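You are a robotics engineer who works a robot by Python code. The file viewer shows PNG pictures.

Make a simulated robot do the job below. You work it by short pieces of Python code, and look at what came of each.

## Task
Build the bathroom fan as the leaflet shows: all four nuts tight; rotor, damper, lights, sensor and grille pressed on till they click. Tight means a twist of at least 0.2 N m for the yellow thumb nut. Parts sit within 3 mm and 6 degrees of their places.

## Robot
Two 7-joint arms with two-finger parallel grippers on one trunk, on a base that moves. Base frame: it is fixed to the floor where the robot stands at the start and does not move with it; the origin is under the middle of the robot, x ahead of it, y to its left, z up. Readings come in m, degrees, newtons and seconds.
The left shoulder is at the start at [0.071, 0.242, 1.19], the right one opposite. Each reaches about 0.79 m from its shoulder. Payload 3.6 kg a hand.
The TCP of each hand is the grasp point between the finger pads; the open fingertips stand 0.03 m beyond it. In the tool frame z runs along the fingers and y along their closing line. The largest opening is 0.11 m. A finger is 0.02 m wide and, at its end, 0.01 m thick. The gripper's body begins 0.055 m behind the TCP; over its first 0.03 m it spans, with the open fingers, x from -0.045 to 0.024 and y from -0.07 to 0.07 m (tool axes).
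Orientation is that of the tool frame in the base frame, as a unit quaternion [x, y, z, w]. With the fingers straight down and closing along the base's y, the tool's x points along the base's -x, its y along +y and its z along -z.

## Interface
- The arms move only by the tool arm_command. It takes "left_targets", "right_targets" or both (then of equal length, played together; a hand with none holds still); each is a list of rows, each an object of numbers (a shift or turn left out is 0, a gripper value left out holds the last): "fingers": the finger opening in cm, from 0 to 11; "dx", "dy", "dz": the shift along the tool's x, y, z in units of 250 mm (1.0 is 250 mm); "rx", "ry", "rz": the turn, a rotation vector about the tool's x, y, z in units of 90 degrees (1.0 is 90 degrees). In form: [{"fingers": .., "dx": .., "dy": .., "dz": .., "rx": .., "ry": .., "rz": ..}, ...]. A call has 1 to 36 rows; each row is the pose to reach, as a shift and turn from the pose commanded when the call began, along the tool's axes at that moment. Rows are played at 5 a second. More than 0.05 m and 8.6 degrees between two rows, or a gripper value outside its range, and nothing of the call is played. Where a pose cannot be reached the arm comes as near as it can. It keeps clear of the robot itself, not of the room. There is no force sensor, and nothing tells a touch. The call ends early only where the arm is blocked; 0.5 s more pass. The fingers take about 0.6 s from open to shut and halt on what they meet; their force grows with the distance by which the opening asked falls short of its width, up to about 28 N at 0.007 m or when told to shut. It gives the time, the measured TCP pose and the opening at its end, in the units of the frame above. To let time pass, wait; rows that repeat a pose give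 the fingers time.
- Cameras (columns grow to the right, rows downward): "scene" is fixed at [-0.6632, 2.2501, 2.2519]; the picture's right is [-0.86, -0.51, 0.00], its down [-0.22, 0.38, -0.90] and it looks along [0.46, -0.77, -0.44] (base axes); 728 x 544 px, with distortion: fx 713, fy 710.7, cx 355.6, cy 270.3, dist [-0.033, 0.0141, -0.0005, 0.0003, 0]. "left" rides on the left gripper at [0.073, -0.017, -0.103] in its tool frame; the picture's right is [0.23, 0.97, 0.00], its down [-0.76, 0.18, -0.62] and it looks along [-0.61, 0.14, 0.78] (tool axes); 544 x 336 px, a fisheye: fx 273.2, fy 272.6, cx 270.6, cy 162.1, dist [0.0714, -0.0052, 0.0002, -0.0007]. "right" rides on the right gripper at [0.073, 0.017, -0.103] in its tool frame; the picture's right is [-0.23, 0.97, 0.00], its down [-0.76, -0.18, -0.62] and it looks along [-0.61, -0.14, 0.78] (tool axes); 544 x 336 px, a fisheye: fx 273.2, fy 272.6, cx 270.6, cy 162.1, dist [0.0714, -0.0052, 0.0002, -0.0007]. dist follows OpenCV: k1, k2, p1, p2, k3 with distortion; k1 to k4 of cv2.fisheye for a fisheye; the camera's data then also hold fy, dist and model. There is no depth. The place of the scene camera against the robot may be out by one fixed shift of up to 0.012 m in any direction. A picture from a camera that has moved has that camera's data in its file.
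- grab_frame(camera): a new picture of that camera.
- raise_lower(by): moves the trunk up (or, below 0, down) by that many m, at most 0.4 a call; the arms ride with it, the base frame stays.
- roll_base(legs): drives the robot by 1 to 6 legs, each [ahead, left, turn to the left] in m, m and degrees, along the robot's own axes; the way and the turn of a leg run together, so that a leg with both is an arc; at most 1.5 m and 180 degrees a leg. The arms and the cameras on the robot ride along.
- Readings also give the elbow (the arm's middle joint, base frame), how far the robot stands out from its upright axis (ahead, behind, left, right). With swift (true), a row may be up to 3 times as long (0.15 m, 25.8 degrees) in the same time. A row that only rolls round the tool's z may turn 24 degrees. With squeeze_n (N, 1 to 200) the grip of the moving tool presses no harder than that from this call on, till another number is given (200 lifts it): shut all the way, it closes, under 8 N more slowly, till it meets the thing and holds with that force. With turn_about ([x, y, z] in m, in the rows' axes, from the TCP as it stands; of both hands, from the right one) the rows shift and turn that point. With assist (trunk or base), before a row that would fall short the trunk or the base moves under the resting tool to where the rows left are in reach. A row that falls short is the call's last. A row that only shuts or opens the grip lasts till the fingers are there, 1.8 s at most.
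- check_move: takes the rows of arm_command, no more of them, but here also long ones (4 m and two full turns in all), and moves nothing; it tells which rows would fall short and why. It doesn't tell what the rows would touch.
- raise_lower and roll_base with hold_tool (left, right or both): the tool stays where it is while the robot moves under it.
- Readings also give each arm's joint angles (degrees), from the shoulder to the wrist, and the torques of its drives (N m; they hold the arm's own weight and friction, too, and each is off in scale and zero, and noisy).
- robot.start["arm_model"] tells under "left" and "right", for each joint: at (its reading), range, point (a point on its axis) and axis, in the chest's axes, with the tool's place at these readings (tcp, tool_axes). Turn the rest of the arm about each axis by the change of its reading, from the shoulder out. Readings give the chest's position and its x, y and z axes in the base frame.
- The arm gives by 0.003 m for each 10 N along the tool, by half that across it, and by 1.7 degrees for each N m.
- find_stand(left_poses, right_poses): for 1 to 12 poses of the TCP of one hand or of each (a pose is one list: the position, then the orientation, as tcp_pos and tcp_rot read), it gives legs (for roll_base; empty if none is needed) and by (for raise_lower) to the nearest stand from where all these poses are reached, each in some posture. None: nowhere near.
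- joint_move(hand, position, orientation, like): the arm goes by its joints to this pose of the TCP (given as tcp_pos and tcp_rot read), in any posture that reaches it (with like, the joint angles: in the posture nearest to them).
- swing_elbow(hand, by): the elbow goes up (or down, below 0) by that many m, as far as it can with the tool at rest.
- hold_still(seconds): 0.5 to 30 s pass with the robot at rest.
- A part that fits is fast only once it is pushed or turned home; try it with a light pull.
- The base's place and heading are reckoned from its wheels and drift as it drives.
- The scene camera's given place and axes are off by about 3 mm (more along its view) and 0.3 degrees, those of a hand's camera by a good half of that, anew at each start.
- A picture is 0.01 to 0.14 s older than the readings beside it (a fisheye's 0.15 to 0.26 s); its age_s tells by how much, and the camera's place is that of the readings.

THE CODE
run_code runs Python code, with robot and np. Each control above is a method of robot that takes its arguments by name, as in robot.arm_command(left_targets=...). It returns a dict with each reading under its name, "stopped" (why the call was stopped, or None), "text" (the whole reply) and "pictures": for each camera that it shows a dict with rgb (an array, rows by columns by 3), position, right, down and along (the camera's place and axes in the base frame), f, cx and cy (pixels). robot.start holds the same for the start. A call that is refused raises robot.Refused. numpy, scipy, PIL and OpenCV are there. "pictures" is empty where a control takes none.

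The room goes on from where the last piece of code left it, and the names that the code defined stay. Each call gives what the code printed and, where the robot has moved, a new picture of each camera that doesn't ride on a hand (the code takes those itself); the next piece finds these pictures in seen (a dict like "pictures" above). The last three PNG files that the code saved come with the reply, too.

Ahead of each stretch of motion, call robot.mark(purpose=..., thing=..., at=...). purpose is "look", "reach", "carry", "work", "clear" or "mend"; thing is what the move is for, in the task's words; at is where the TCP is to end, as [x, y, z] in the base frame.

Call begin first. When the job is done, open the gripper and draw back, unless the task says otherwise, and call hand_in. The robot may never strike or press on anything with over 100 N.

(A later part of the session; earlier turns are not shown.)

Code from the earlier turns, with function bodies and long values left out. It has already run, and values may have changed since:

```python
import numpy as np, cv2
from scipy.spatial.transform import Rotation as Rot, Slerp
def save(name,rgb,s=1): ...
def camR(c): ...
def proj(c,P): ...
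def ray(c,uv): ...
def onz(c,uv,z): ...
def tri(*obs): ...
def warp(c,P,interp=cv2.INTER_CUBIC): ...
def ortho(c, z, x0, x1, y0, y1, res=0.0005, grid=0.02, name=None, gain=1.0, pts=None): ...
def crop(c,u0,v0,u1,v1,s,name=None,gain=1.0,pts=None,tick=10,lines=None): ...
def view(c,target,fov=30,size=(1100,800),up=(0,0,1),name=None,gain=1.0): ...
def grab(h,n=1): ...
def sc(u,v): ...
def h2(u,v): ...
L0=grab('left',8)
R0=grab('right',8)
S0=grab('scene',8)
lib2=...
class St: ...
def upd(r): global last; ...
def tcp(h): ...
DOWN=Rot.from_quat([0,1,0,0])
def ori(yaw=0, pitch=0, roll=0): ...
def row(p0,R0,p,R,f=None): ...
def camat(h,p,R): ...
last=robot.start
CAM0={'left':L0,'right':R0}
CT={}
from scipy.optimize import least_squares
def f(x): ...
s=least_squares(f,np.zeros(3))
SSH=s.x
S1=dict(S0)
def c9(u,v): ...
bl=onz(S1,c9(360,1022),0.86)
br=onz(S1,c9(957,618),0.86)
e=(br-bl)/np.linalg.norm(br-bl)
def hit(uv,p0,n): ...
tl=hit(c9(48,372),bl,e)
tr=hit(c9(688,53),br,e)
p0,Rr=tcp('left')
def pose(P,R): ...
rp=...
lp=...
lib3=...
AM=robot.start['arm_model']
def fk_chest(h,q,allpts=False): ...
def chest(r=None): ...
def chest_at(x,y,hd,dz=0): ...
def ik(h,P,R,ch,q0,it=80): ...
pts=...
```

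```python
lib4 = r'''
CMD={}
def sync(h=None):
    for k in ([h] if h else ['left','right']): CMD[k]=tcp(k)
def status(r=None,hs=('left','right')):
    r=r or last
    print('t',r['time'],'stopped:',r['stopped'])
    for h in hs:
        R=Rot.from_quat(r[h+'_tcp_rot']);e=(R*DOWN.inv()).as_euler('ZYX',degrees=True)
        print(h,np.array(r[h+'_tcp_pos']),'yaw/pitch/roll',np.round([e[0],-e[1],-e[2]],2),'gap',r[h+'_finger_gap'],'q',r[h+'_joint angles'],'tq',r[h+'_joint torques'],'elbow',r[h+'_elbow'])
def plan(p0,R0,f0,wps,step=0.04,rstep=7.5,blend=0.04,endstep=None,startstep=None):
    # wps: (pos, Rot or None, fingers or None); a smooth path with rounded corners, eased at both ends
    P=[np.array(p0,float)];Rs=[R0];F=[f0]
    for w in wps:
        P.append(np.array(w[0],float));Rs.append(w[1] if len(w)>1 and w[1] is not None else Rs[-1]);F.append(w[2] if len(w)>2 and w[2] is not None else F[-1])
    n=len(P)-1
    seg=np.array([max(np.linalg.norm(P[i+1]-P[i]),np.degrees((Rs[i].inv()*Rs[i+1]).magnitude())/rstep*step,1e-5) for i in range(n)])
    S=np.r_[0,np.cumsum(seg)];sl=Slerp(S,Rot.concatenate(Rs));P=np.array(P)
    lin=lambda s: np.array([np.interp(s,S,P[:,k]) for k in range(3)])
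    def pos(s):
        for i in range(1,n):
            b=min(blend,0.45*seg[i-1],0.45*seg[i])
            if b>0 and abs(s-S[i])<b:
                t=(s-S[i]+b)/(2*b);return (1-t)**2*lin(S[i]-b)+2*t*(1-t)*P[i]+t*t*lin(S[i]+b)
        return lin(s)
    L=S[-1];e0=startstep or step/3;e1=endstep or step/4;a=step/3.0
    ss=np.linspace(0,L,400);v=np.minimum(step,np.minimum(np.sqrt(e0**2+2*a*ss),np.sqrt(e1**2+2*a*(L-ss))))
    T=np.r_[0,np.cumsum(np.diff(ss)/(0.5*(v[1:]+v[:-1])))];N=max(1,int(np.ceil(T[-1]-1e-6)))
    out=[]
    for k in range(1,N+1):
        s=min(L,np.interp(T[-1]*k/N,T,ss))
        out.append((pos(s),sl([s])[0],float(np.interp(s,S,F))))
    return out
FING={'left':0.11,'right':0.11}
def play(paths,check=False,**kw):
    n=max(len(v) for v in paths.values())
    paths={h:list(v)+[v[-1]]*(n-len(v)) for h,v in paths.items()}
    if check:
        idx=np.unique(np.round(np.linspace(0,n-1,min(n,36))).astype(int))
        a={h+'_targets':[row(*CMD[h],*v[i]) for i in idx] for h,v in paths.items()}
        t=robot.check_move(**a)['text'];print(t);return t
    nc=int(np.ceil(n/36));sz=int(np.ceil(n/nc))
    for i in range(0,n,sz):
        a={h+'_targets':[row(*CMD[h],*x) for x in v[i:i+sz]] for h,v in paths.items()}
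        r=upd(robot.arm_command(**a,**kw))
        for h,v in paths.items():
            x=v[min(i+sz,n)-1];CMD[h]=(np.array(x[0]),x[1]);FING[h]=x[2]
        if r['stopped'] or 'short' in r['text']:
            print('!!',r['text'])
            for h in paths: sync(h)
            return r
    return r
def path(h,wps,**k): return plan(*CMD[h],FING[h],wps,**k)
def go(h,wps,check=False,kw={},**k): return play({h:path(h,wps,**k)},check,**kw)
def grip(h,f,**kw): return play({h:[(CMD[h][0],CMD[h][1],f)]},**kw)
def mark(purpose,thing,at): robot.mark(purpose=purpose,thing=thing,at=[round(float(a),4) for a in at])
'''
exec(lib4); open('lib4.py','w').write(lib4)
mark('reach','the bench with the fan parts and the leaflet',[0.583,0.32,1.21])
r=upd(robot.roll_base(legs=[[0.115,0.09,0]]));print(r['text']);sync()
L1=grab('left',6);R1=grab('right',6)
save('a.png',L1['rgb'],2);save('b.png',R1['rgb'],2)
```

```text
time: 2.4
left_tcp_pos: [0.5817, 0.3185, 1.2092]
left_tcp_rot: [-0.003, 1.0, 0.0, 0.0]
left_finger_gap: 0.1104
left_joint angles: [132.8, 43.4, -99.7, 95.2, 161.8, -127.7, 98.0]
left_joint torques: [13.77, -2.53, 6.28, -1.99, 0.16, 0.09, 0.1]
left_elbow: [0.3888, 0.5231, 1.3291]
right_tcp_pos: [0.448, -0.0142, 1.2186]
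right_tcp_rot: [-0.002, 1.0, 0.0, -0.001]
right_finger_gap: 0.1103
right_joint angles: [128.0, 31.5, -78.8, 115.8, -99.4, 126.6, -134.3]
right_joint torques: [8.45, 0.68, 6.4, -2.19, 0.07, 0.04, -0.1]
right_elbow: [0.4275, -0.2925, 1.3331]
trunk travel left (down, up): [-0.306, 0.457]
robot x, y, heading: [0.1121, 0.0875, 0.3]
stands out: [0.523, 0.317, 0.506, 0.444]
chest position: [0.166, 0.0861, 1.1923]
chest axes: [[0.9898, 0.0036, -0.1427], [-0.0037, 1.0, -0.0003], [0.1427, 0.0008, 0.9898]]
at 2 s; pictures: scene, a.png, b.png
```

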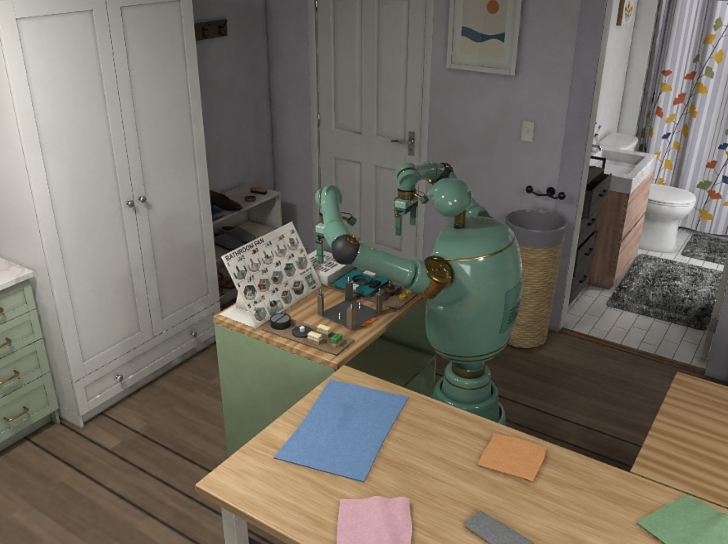

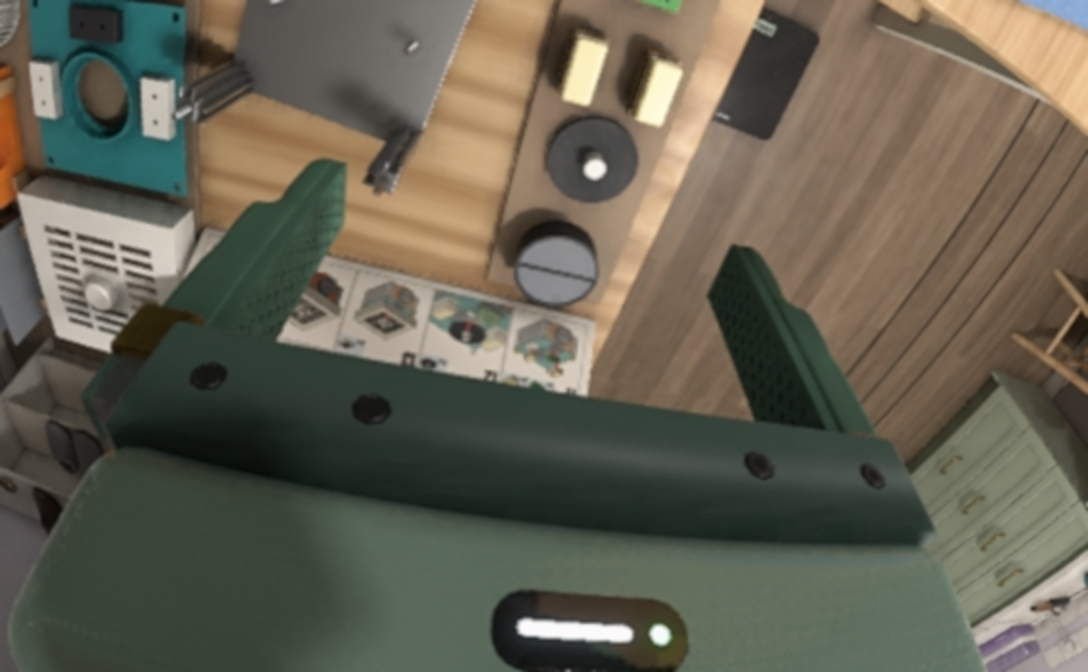

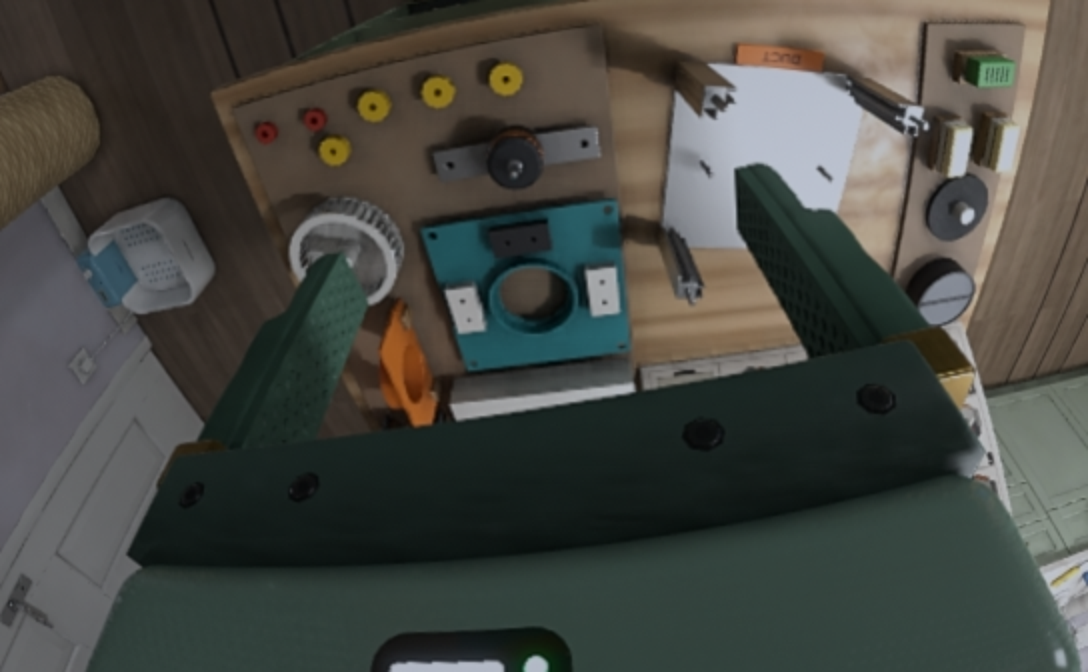

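```python
MASK={}
pl=np.array([(0,672),(15,610),(110,440),(85,395),(115,340),(150,305),(170,300),(255,205),(280,200),(315,160),(345,162),(345,220),(275,342),(750,425),(708,295),(732,246),(752,247),(790,305),(808,312),(870,432),(895,440),(935,530),(990,672)])/2
m=np.ones((336,544),np.uint8)*255;cv2.fillPoly(m,[pl.astype(np.int32)],0);MASK['left']=m
pr=np.array([(85,672),(135,575),(128,550),(170,450),(200,440),(265,320),(290,312),(320,258),(345,253),(367,300),(318,440),(810,357),(738,230),(736,168),(768,165),(805,208),(835,210),(912,328),(945,328),(975,380),(970,410),(985,470),(1065,672)])/2
m=np.ones((336,544),np.uint8)*255;cv2.fillPoly(m,[pr.astype(np.int32)],0);MASK['right']=m
LU=(tl-bl)/np.linalg.norm(tl-bl);LE=e;LN=np.cross(LE,LU);print(LN)
def leafP(a0=0,a1=0.44,b0=0,b1=0.3,res=0.001):
    A,B=np.meshgrid(np.arange(a0,a1,res),np.arange(b1,b0,-res));return bl+A[...,None]*LE+B[...,None]*LU
def tcp_for_cam(h,cam,R): return np.array(cam)-R.apply(CT[h]['position'])
def cover(h,P,R):
    c=camat(h,P,R);c['rgb']=np.dstack([MASK[h]]*3);return warp(c,leafP(),cv2.INTER_NEAREST)[...,0]
ims=[];poses=[]
for a,b,d,pit in [(0.22,0.21,0.21,38),(0.12,0.16,0.17,36),(0.32,0.16,0.17,36),(0.22,0.09,0.19,38)]:
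    R=ori(0,pit);P=tcp_for_cam('left',bl+a*LE+b*LU+d*LN,R);poses.append((P,R));print(P,(P+R.apply([0,0,0.03])-bl)@LN)
    ims.append(cover('left',P,R))
    play({'left':[(P,R,0.11)]},check=True)
save('a.png',np.vstack([np.hstack(ims[:2]),np.hstack(ims[2:])]))
save('b.png',warp(L1,leafP(res=0.0004,b0=-0.02,b1=0.14)))
```

```text
[-0.8794  0.0209  0.4756]
[0.864  0.2463 1.1083] 0.05905923824883592
every row is in reach
[0.8764 0.346  1.0411] 0.018673044165367355
every row is in reach
[0.8716 0.146  1.0411] 0.018673044165367327
every row is in reach
[0.8245 0.2472 0.9932] 0.03905923824883596
every row is in reach
at 2 s; pictures: scene, a.png, b.png
```

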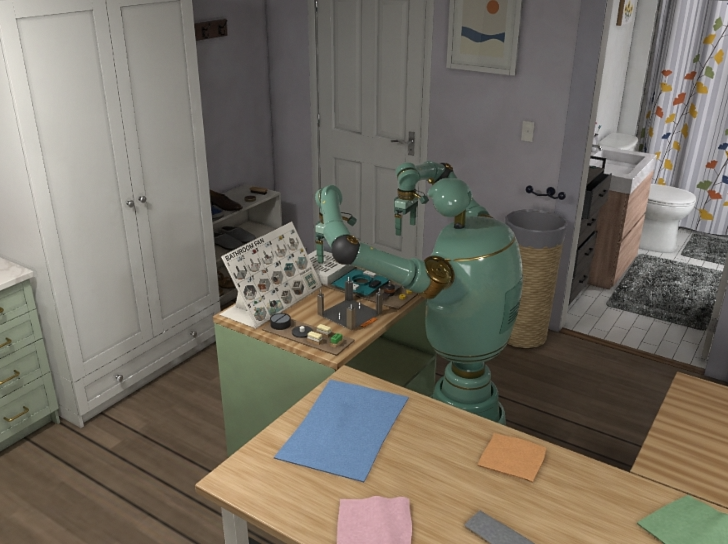

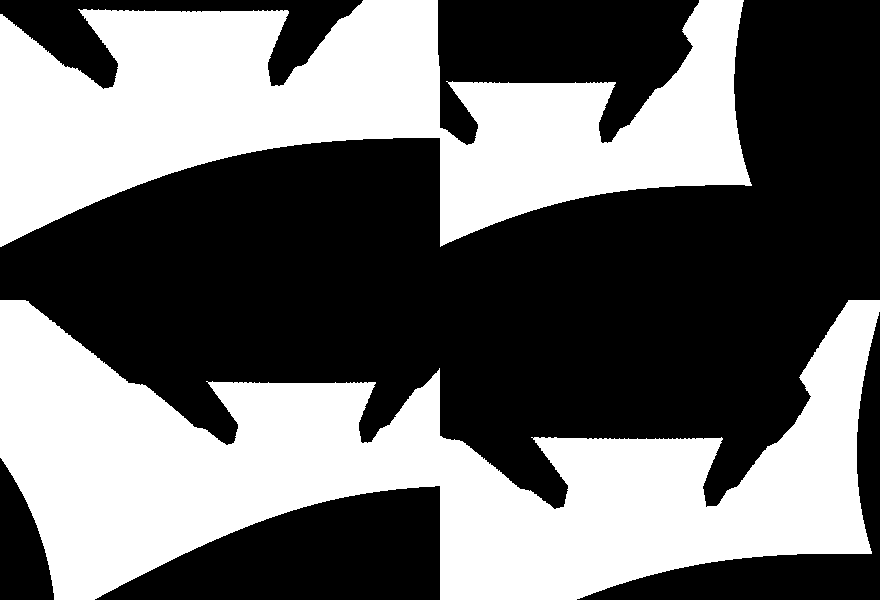

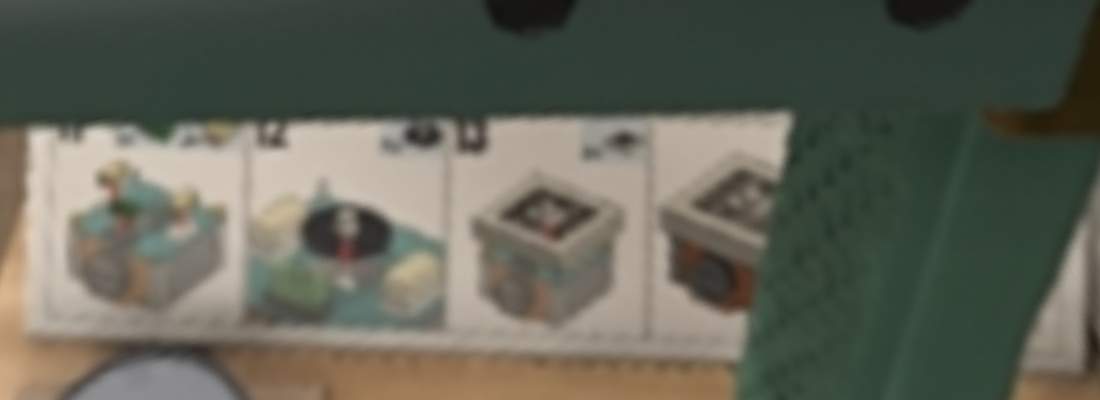

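```python
R=ori(0,38);P=tcp_for_cam('left',bl+0.235*LE+0.205*LU+0.205*LN,R)
mark('look','leaflet',P)
go('left',[(P,R)]);status(hs=['left'])
LA=grab('left',10)
save('a.png',LA['rgb'],2)
save('b.png',warp(LA,leafP(res=0.0003,b0=0.06,b1=0.31)))
```

```text
t 5.4 stopped: None
left [0.8658 0.2302 1.1028] yaw/pitch/roll [ 0.19 38.07  0.19] gap 0.1104 q [102.5, 11.9, -85.0, 45.8, 88.7, -77.7, 59.3] tq [20.2, -0.53, 4.81, 0.85, -0.2, 0.26, 0.11] elbow [0.4959, 0.368, 1.2148]
at 5 s; pictures: scene, a.png, b.png
```

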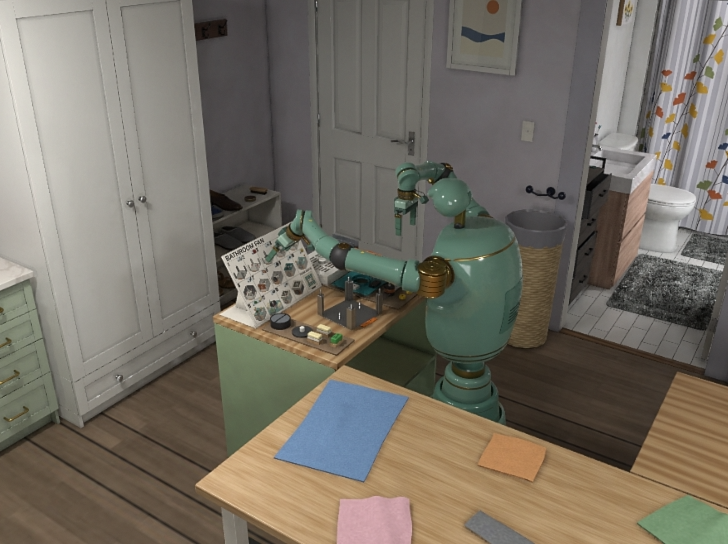

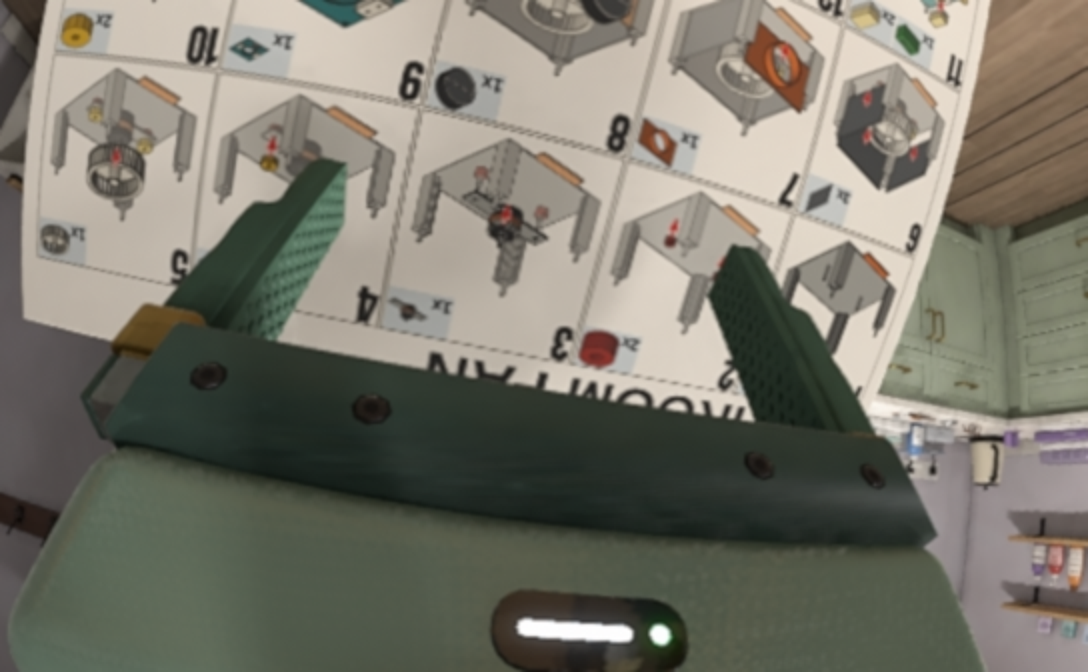

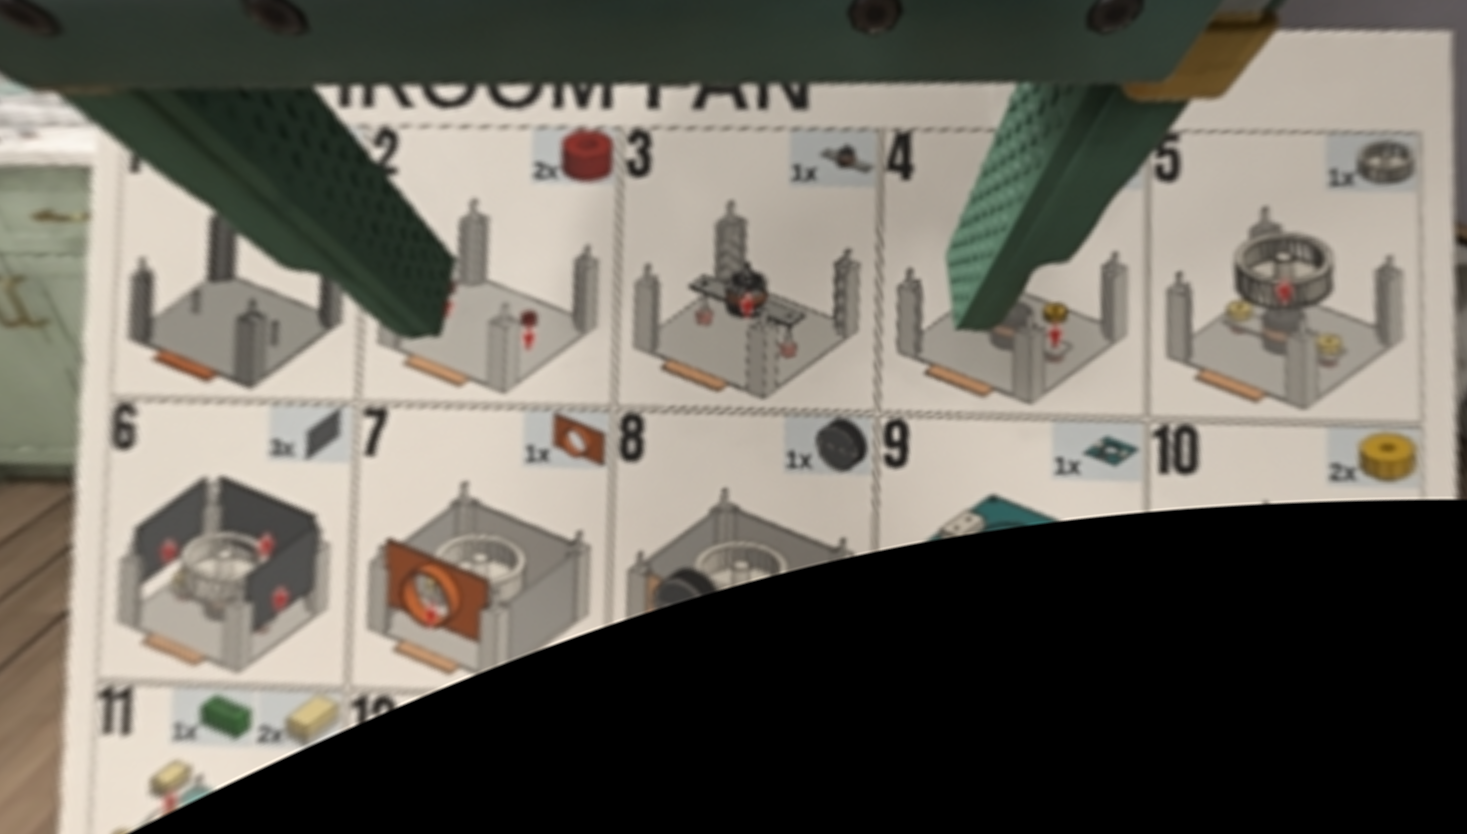

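```python
R=ori(0,29);P=tcp_for_cam('left',bl+0.30*LE+0.165*LU+0.195*LN,R);print(P)
mark('look','leaflet',P)
go('left',[(P,R)]);LB=grab('left',10)
save('a.png',warp(LB,leafP(a0=0.08,a1=0.45,res=0.00025,b0=0.03,b1=0.22)))
R=ori(0,22);P=tcp_for_cam('left',bl+0.23*LE+0.125*LU+0.19*LN,R);print(P)
mark('look','leaflet',P)
go('left',[(P,R)]);LC=grab('left',10);status(hs=['left'])
save('b.png',warp(LC,leafP(a0=0.0,a1=0.45,res=0.0003,b0=-0.01,b1=0.17)))
```

```text
[0.8467 0.1665 1.0431]
[0.8262 0.2368 0.992 ]
t 7.9 stopped: None
left [0.8241 0.2359 0.994 ] yaw/pitch/roll [ 0.12 21.79  0.02] gap 0.1104 q [94.5, 12.2, -85.6, 45.2, 97.4, -85.2, 59.3] tq [20.49, -0.69, 4.83, 0.93, -0.05, 0.15, 0.07] elbow [0.4934, 0.3663, 1.1705]
at 8 s; pictures: scene, a.png, b.png
```

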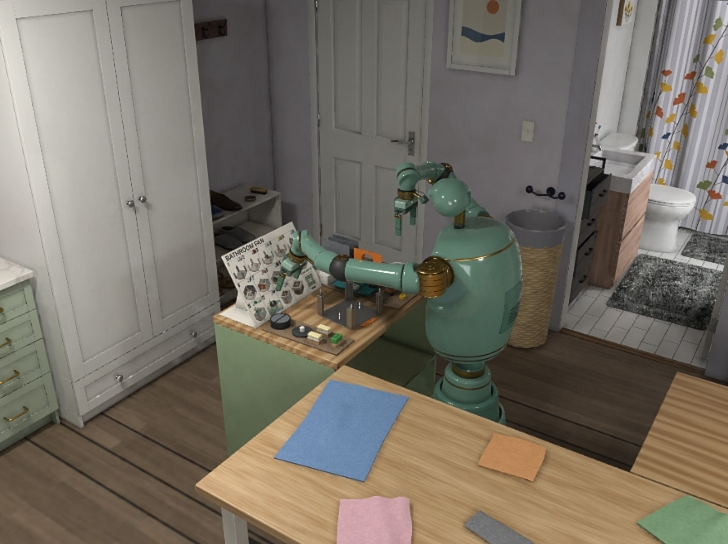

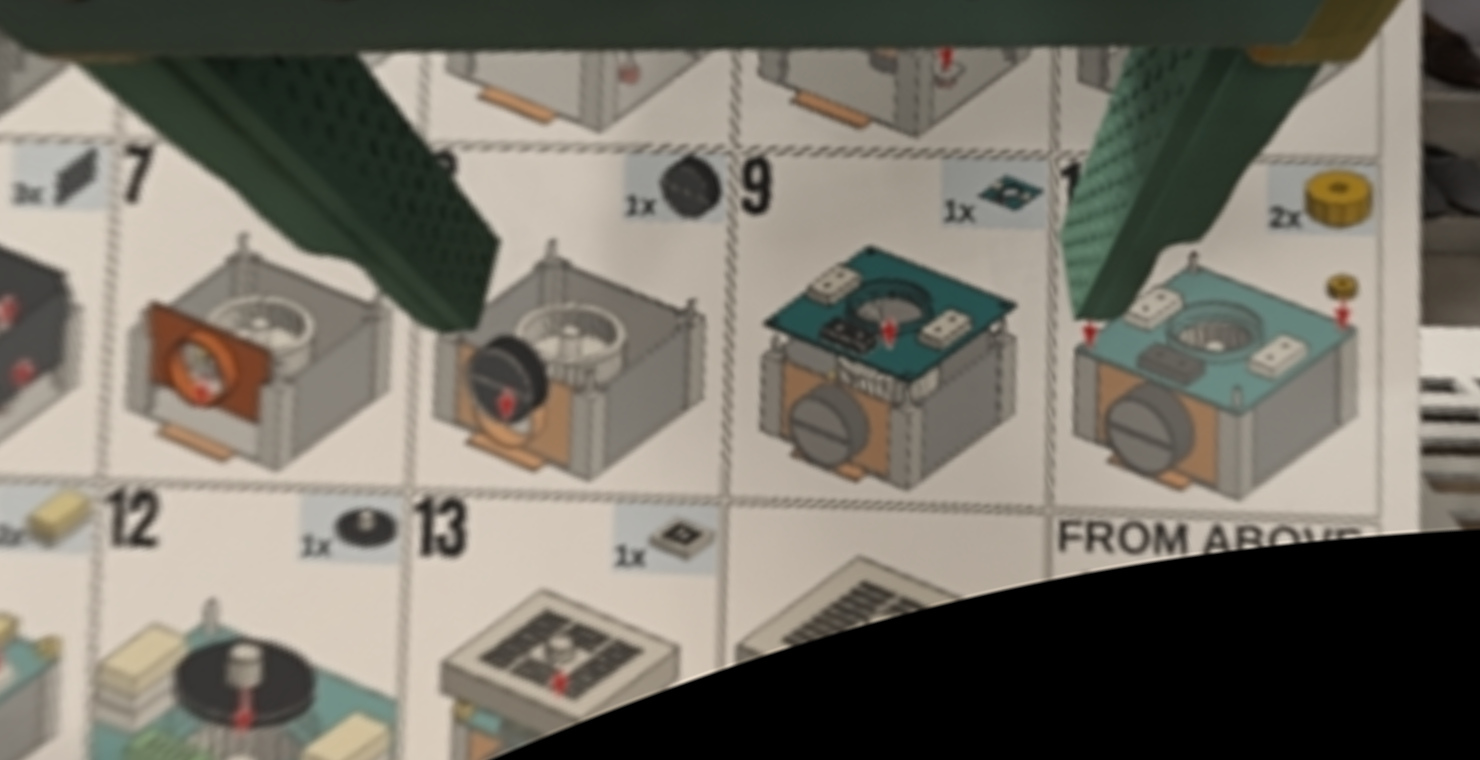

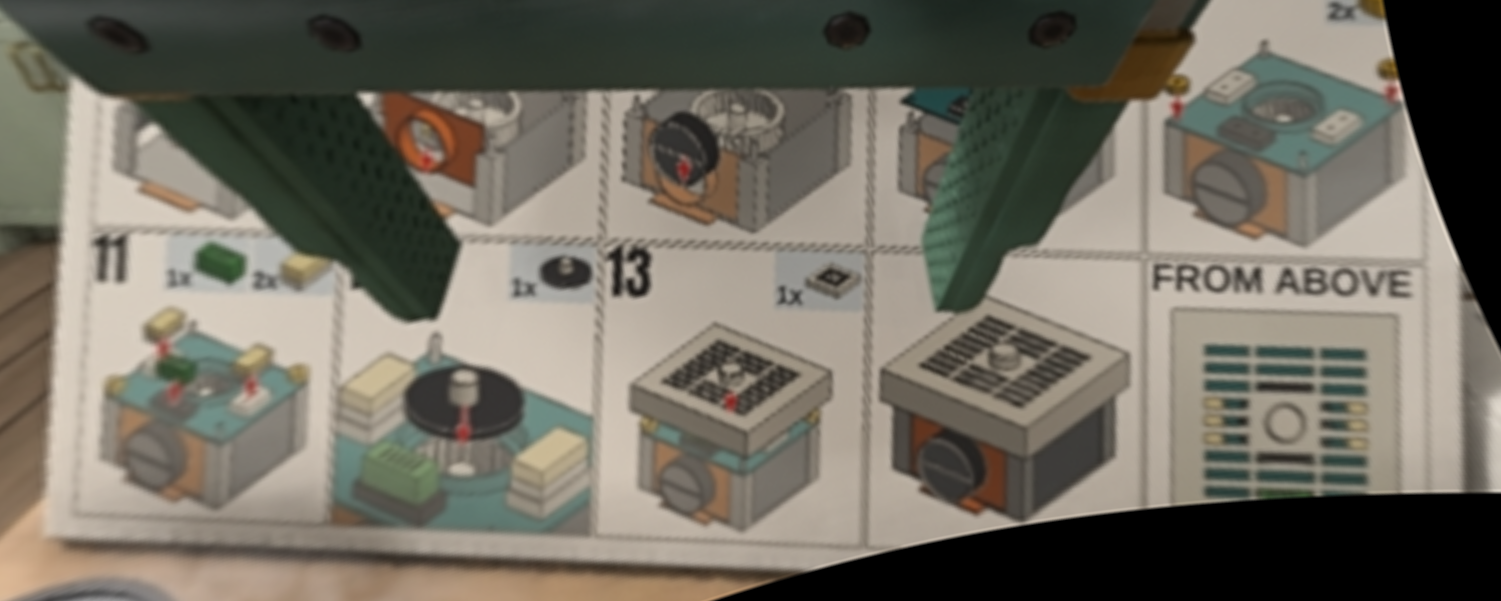

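```python
def sharp(c,amt=1.2,sig=1.0):
    d=dict(c);x=c['rgb'].astype(np.float32);d['rgb']=np.clip(x+amt*(x-cv2.GaussianBlur(x,(0,0),sig)),0,255).astype(np.uint8);return d
def pan(c,col,rw):
    a0=0.018+col*0.081;b1=0.272-rw*0.085
    return warp(sharp(c),leafP(a0=a0-0.004,a1=a0+0.088,b0=b1-0.094,b1=b1+0.002,res=0.0002))[:470,:450]
save('a.png',np.vstack([np.hstack([pan(LA,2,0),pan(LA,4,0),pan(LA,0,1)]),np.hstack([pan(LB,1,1),pan(LB,2,1),pan(LB,3,1)])]))
save('b.png',np.vstack([np.hstack([pan(LC,4,1),pan(LC,0,2),pan(LC,1,2)]),np.hstack([pan(LC,2,2),pan(LC,3,2),pan(LC,4,2)])]))
save('c.png',np.vstack([LB['rgb'][:230],LC['rgb'][:230]]),2)
```

```text
at 8 s; pictures: a.png, b.png, c.png
```

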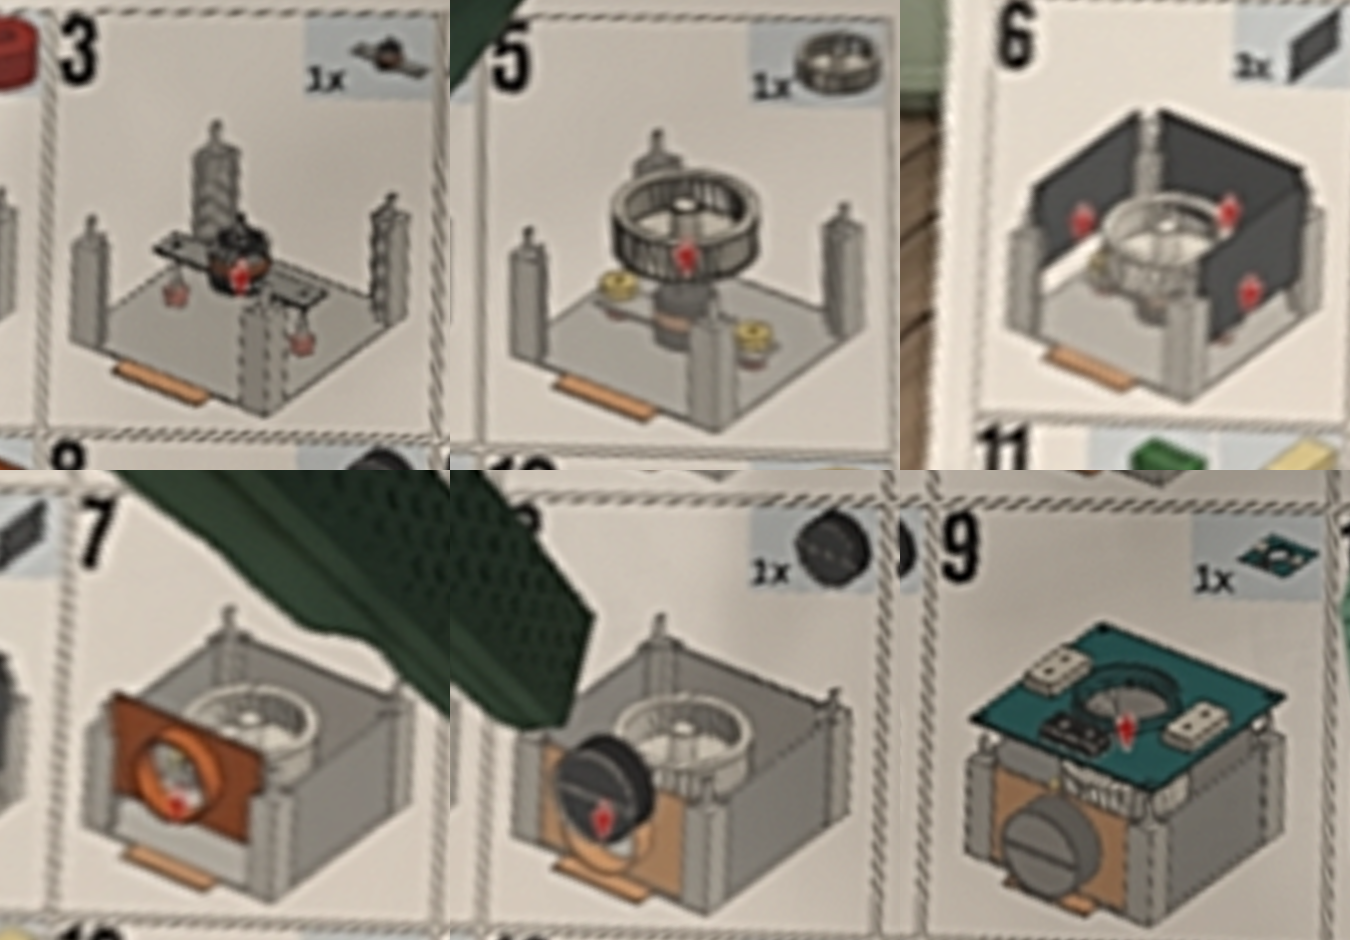

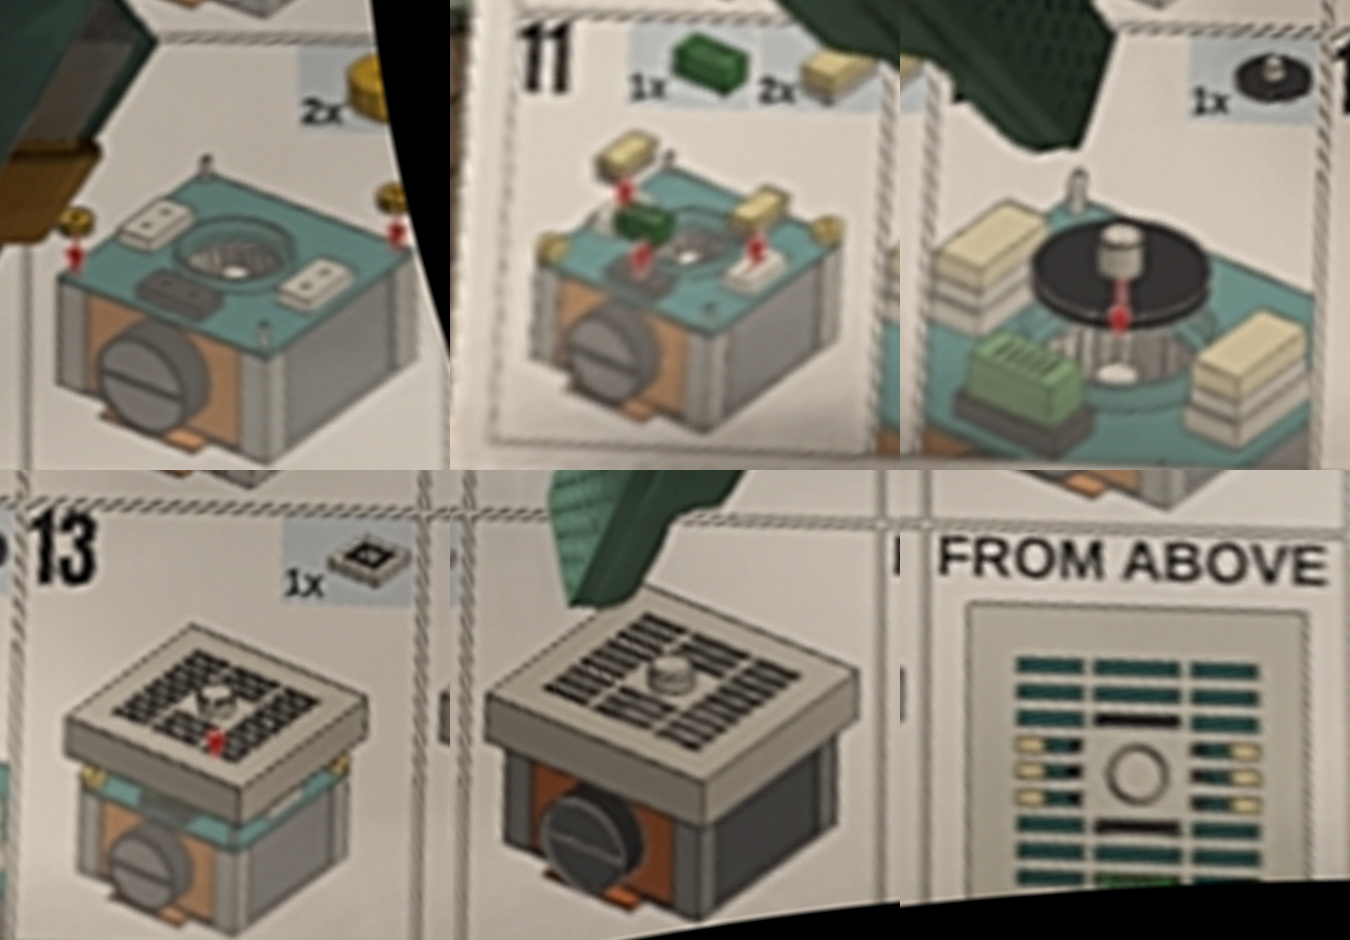

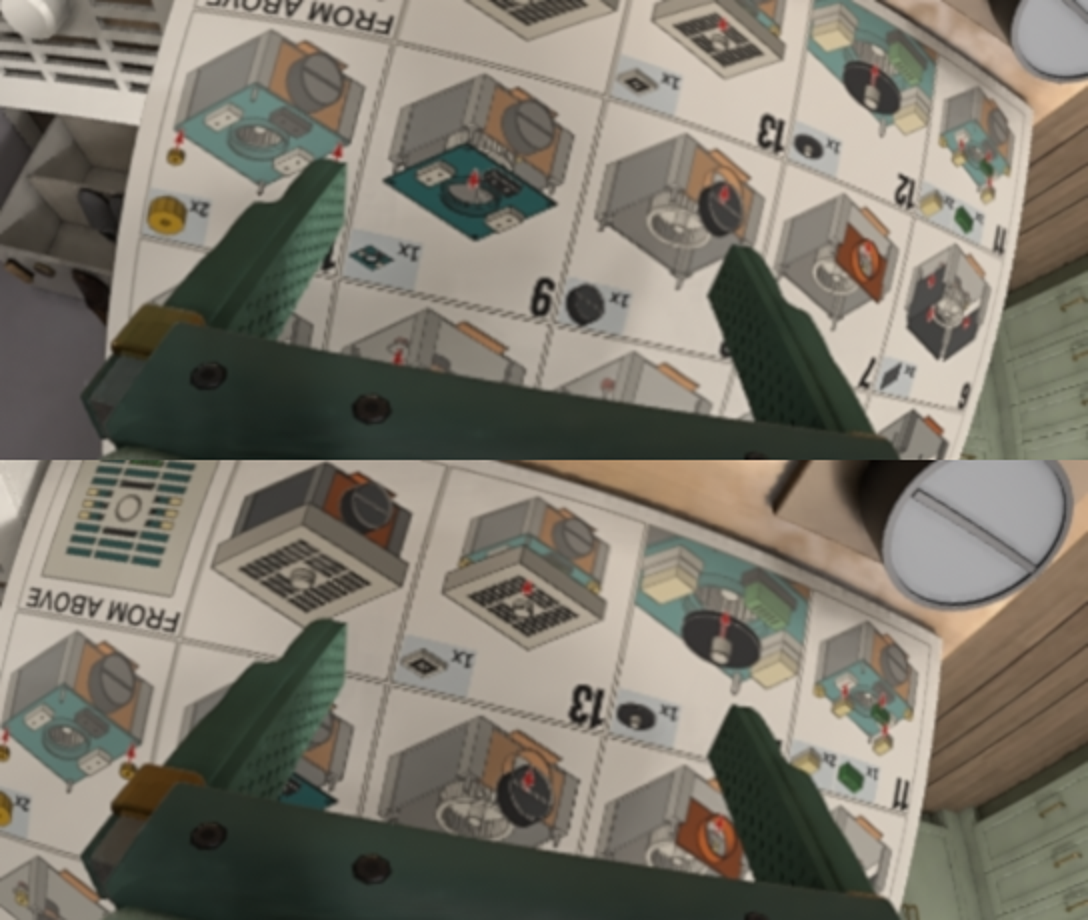

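```python
print(L0['position'],R0['position'],L1['position'],R1['position'])
NOM={'left':np.array([0.0731,-0.0174,-0.1032]),'right':np.array([0.0731,0.0174,-0.1032])}
def camtcp(h,c):
    Rt=np.array([CT[h]['right'],CT[h]['down'],CT[h]['along']]);u,s,vt=np.linalg.svd(Rt);Rt=u@vt
    R=Rot.from_matrix(camR(c).T@Rt);return np.array(c['position'])-R.apply(NOM[h]),R
def ypr(R):
    e=(R*DOWN.inv()).as_euler('ZYX',degrees=True);return np.round([e[0],-e[1],-e[2]],2)
for c,t in [(L0,None),(L1,None),(LA,tcp_for_cam('left',bl+0.235*LE+0.205*LU+0.205*LN,ori(0,38))),(LB,[0.8467,0.1665,1.0431]),(LC,[0.8262,0.2368,0.992])]:
    p,R=camtcp('left',c);print(p,ypr(R),t)
R2=grab('right',8)
for c in (R0,R1,R2):
    p,R=camtcp('right',c);print(p,ypr(R))
print(last['right_tcp_pos'],last['chest position'],last['robot x, y, heading'])
crop(sharp(R1),320,10,480,165,8,name='a.png')
crop(sharp(L0),150,0,310,175,7,name='b.png')
crop(sharp(R1),110,10,330,110,6,name='c.png',gain=1.3)
```

```text
[0.3945 0.2128 1.3126] [ 0.2597 -0.0852  1.3209] [0.5072 0.3012 1.313 ] [0.3761 0.0037 1.3207]
[0.4676 0.2303 1.2094] [ 0.11 -0.    0.  ] None
[0.5803 0.3189 1.2098] [0.33 0.04 0.07] None
[0.8649 0.2297 1.1032] [ 0.25 38.05  0.32] [0.8656 0.2312 1.1015]
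[0.8446 0.1665 1.0453] [ 0.36 29.22  0.23] [0.8467, 0.1665, 1.0431]
[0.8241 0.2353 0.9953] [ 0.11 22.01  0.13] [0.8262, 0.2368, 0.992]
[ 0.3326 -0.1026  1.2176] [ 0.   -0.11 -0.  ]
[ 0.4492 -0.0135  1.2174] [ 0.27 -0.06  0.05]
[ 0.4498 -0.0146  1.2183] [ 0.2  -0.05 -0.01]
[0.4472, -0.0138, 1.2174] [0.1657, 0.0856, 1.1918] [0.112, 0.0873, 0.3]
at 8 s; pictures: a.png, b.png, c.png
```

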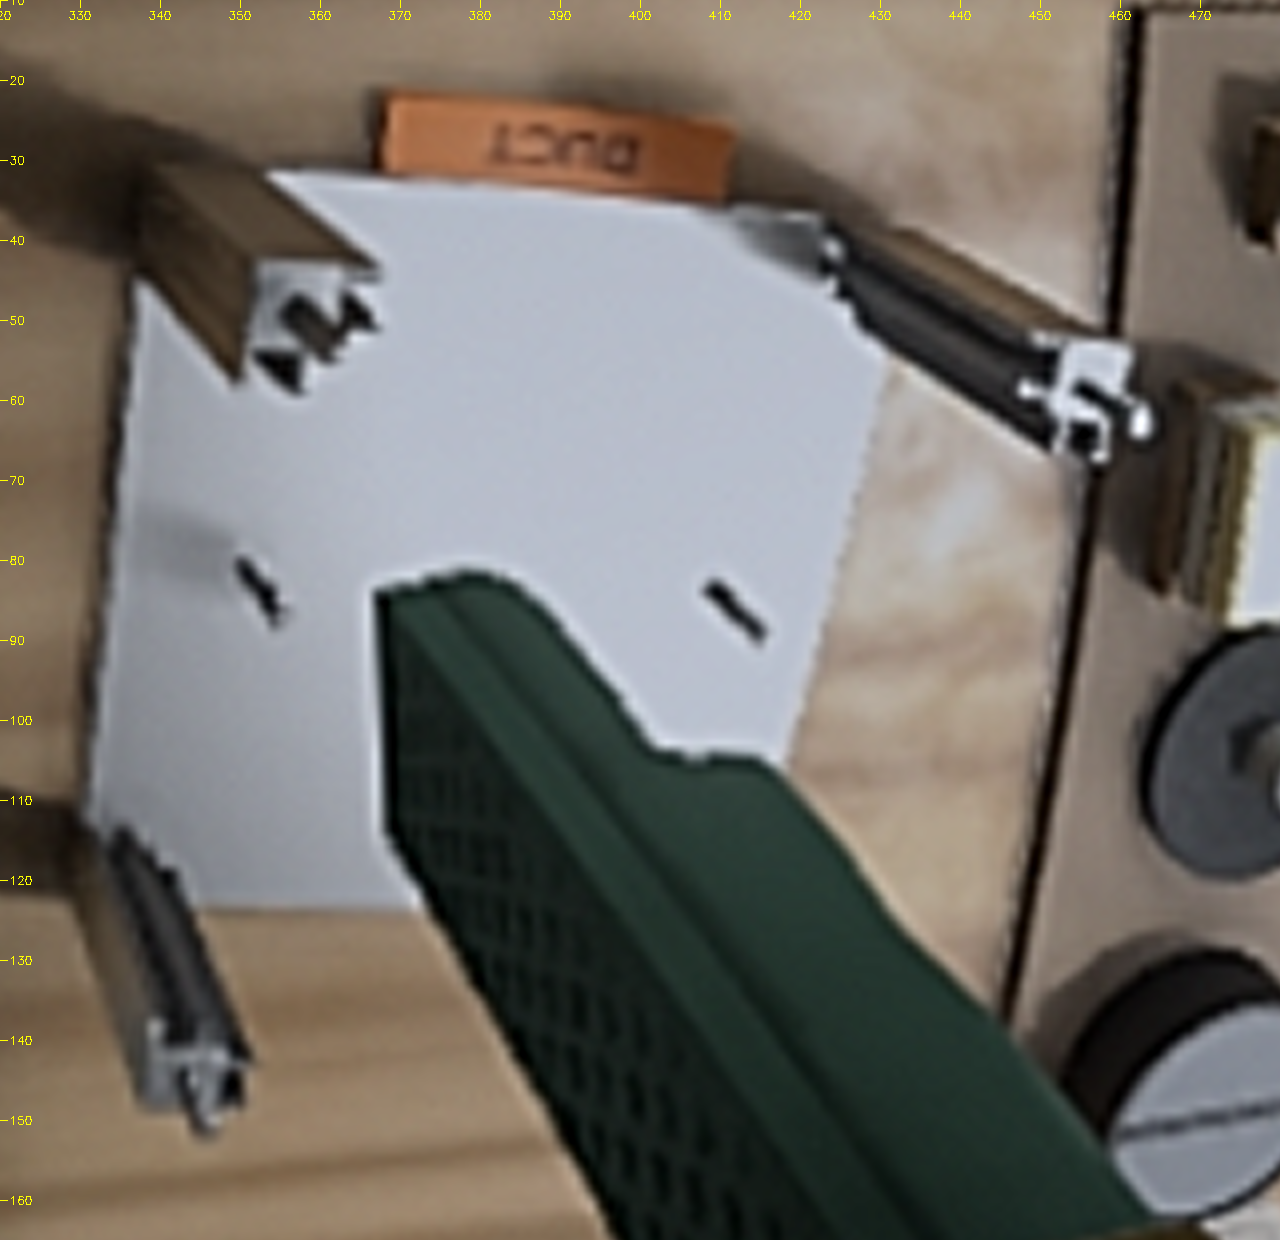

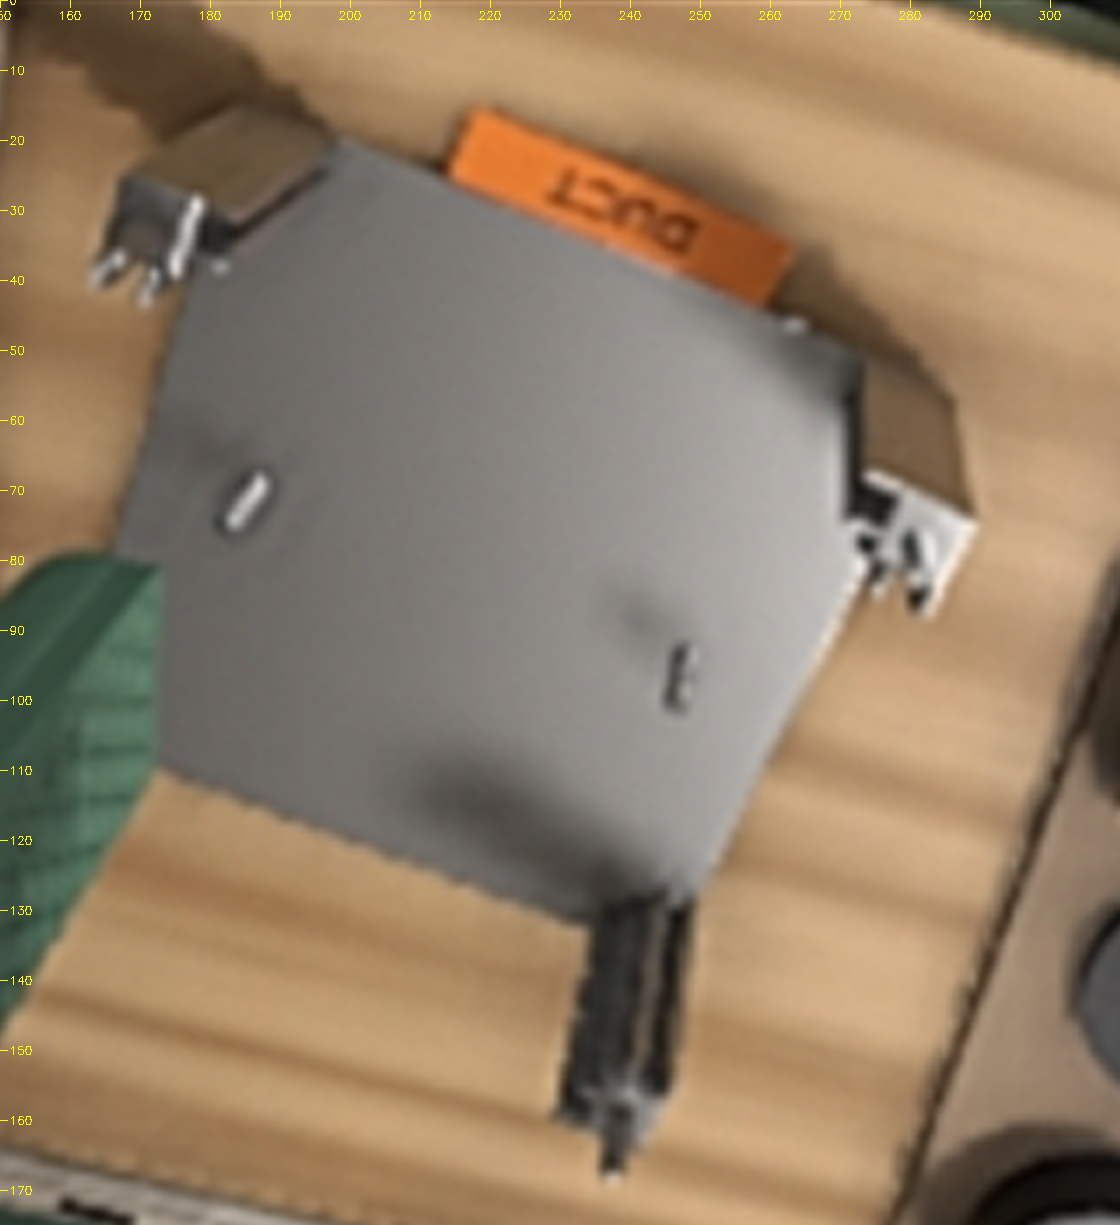

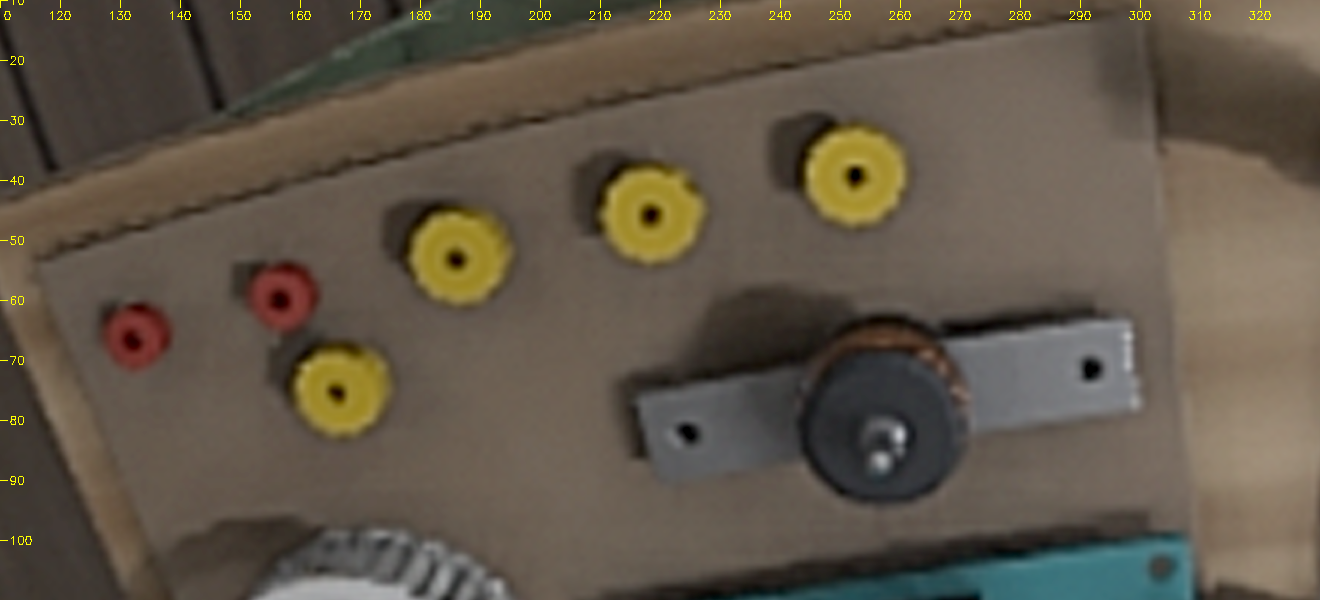

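```python
crop(sharp(R0),180,60,380,215,7,name='a.png',gain=1.3)
crop(sharp(L1),0,0,220,190,6,name='b.png')
crop(sharp(L0),0,0,150,170,7,name='c.png',gain=1.2)
```

```text
at 8 s; pictures: a.png, b.png, c.png
```

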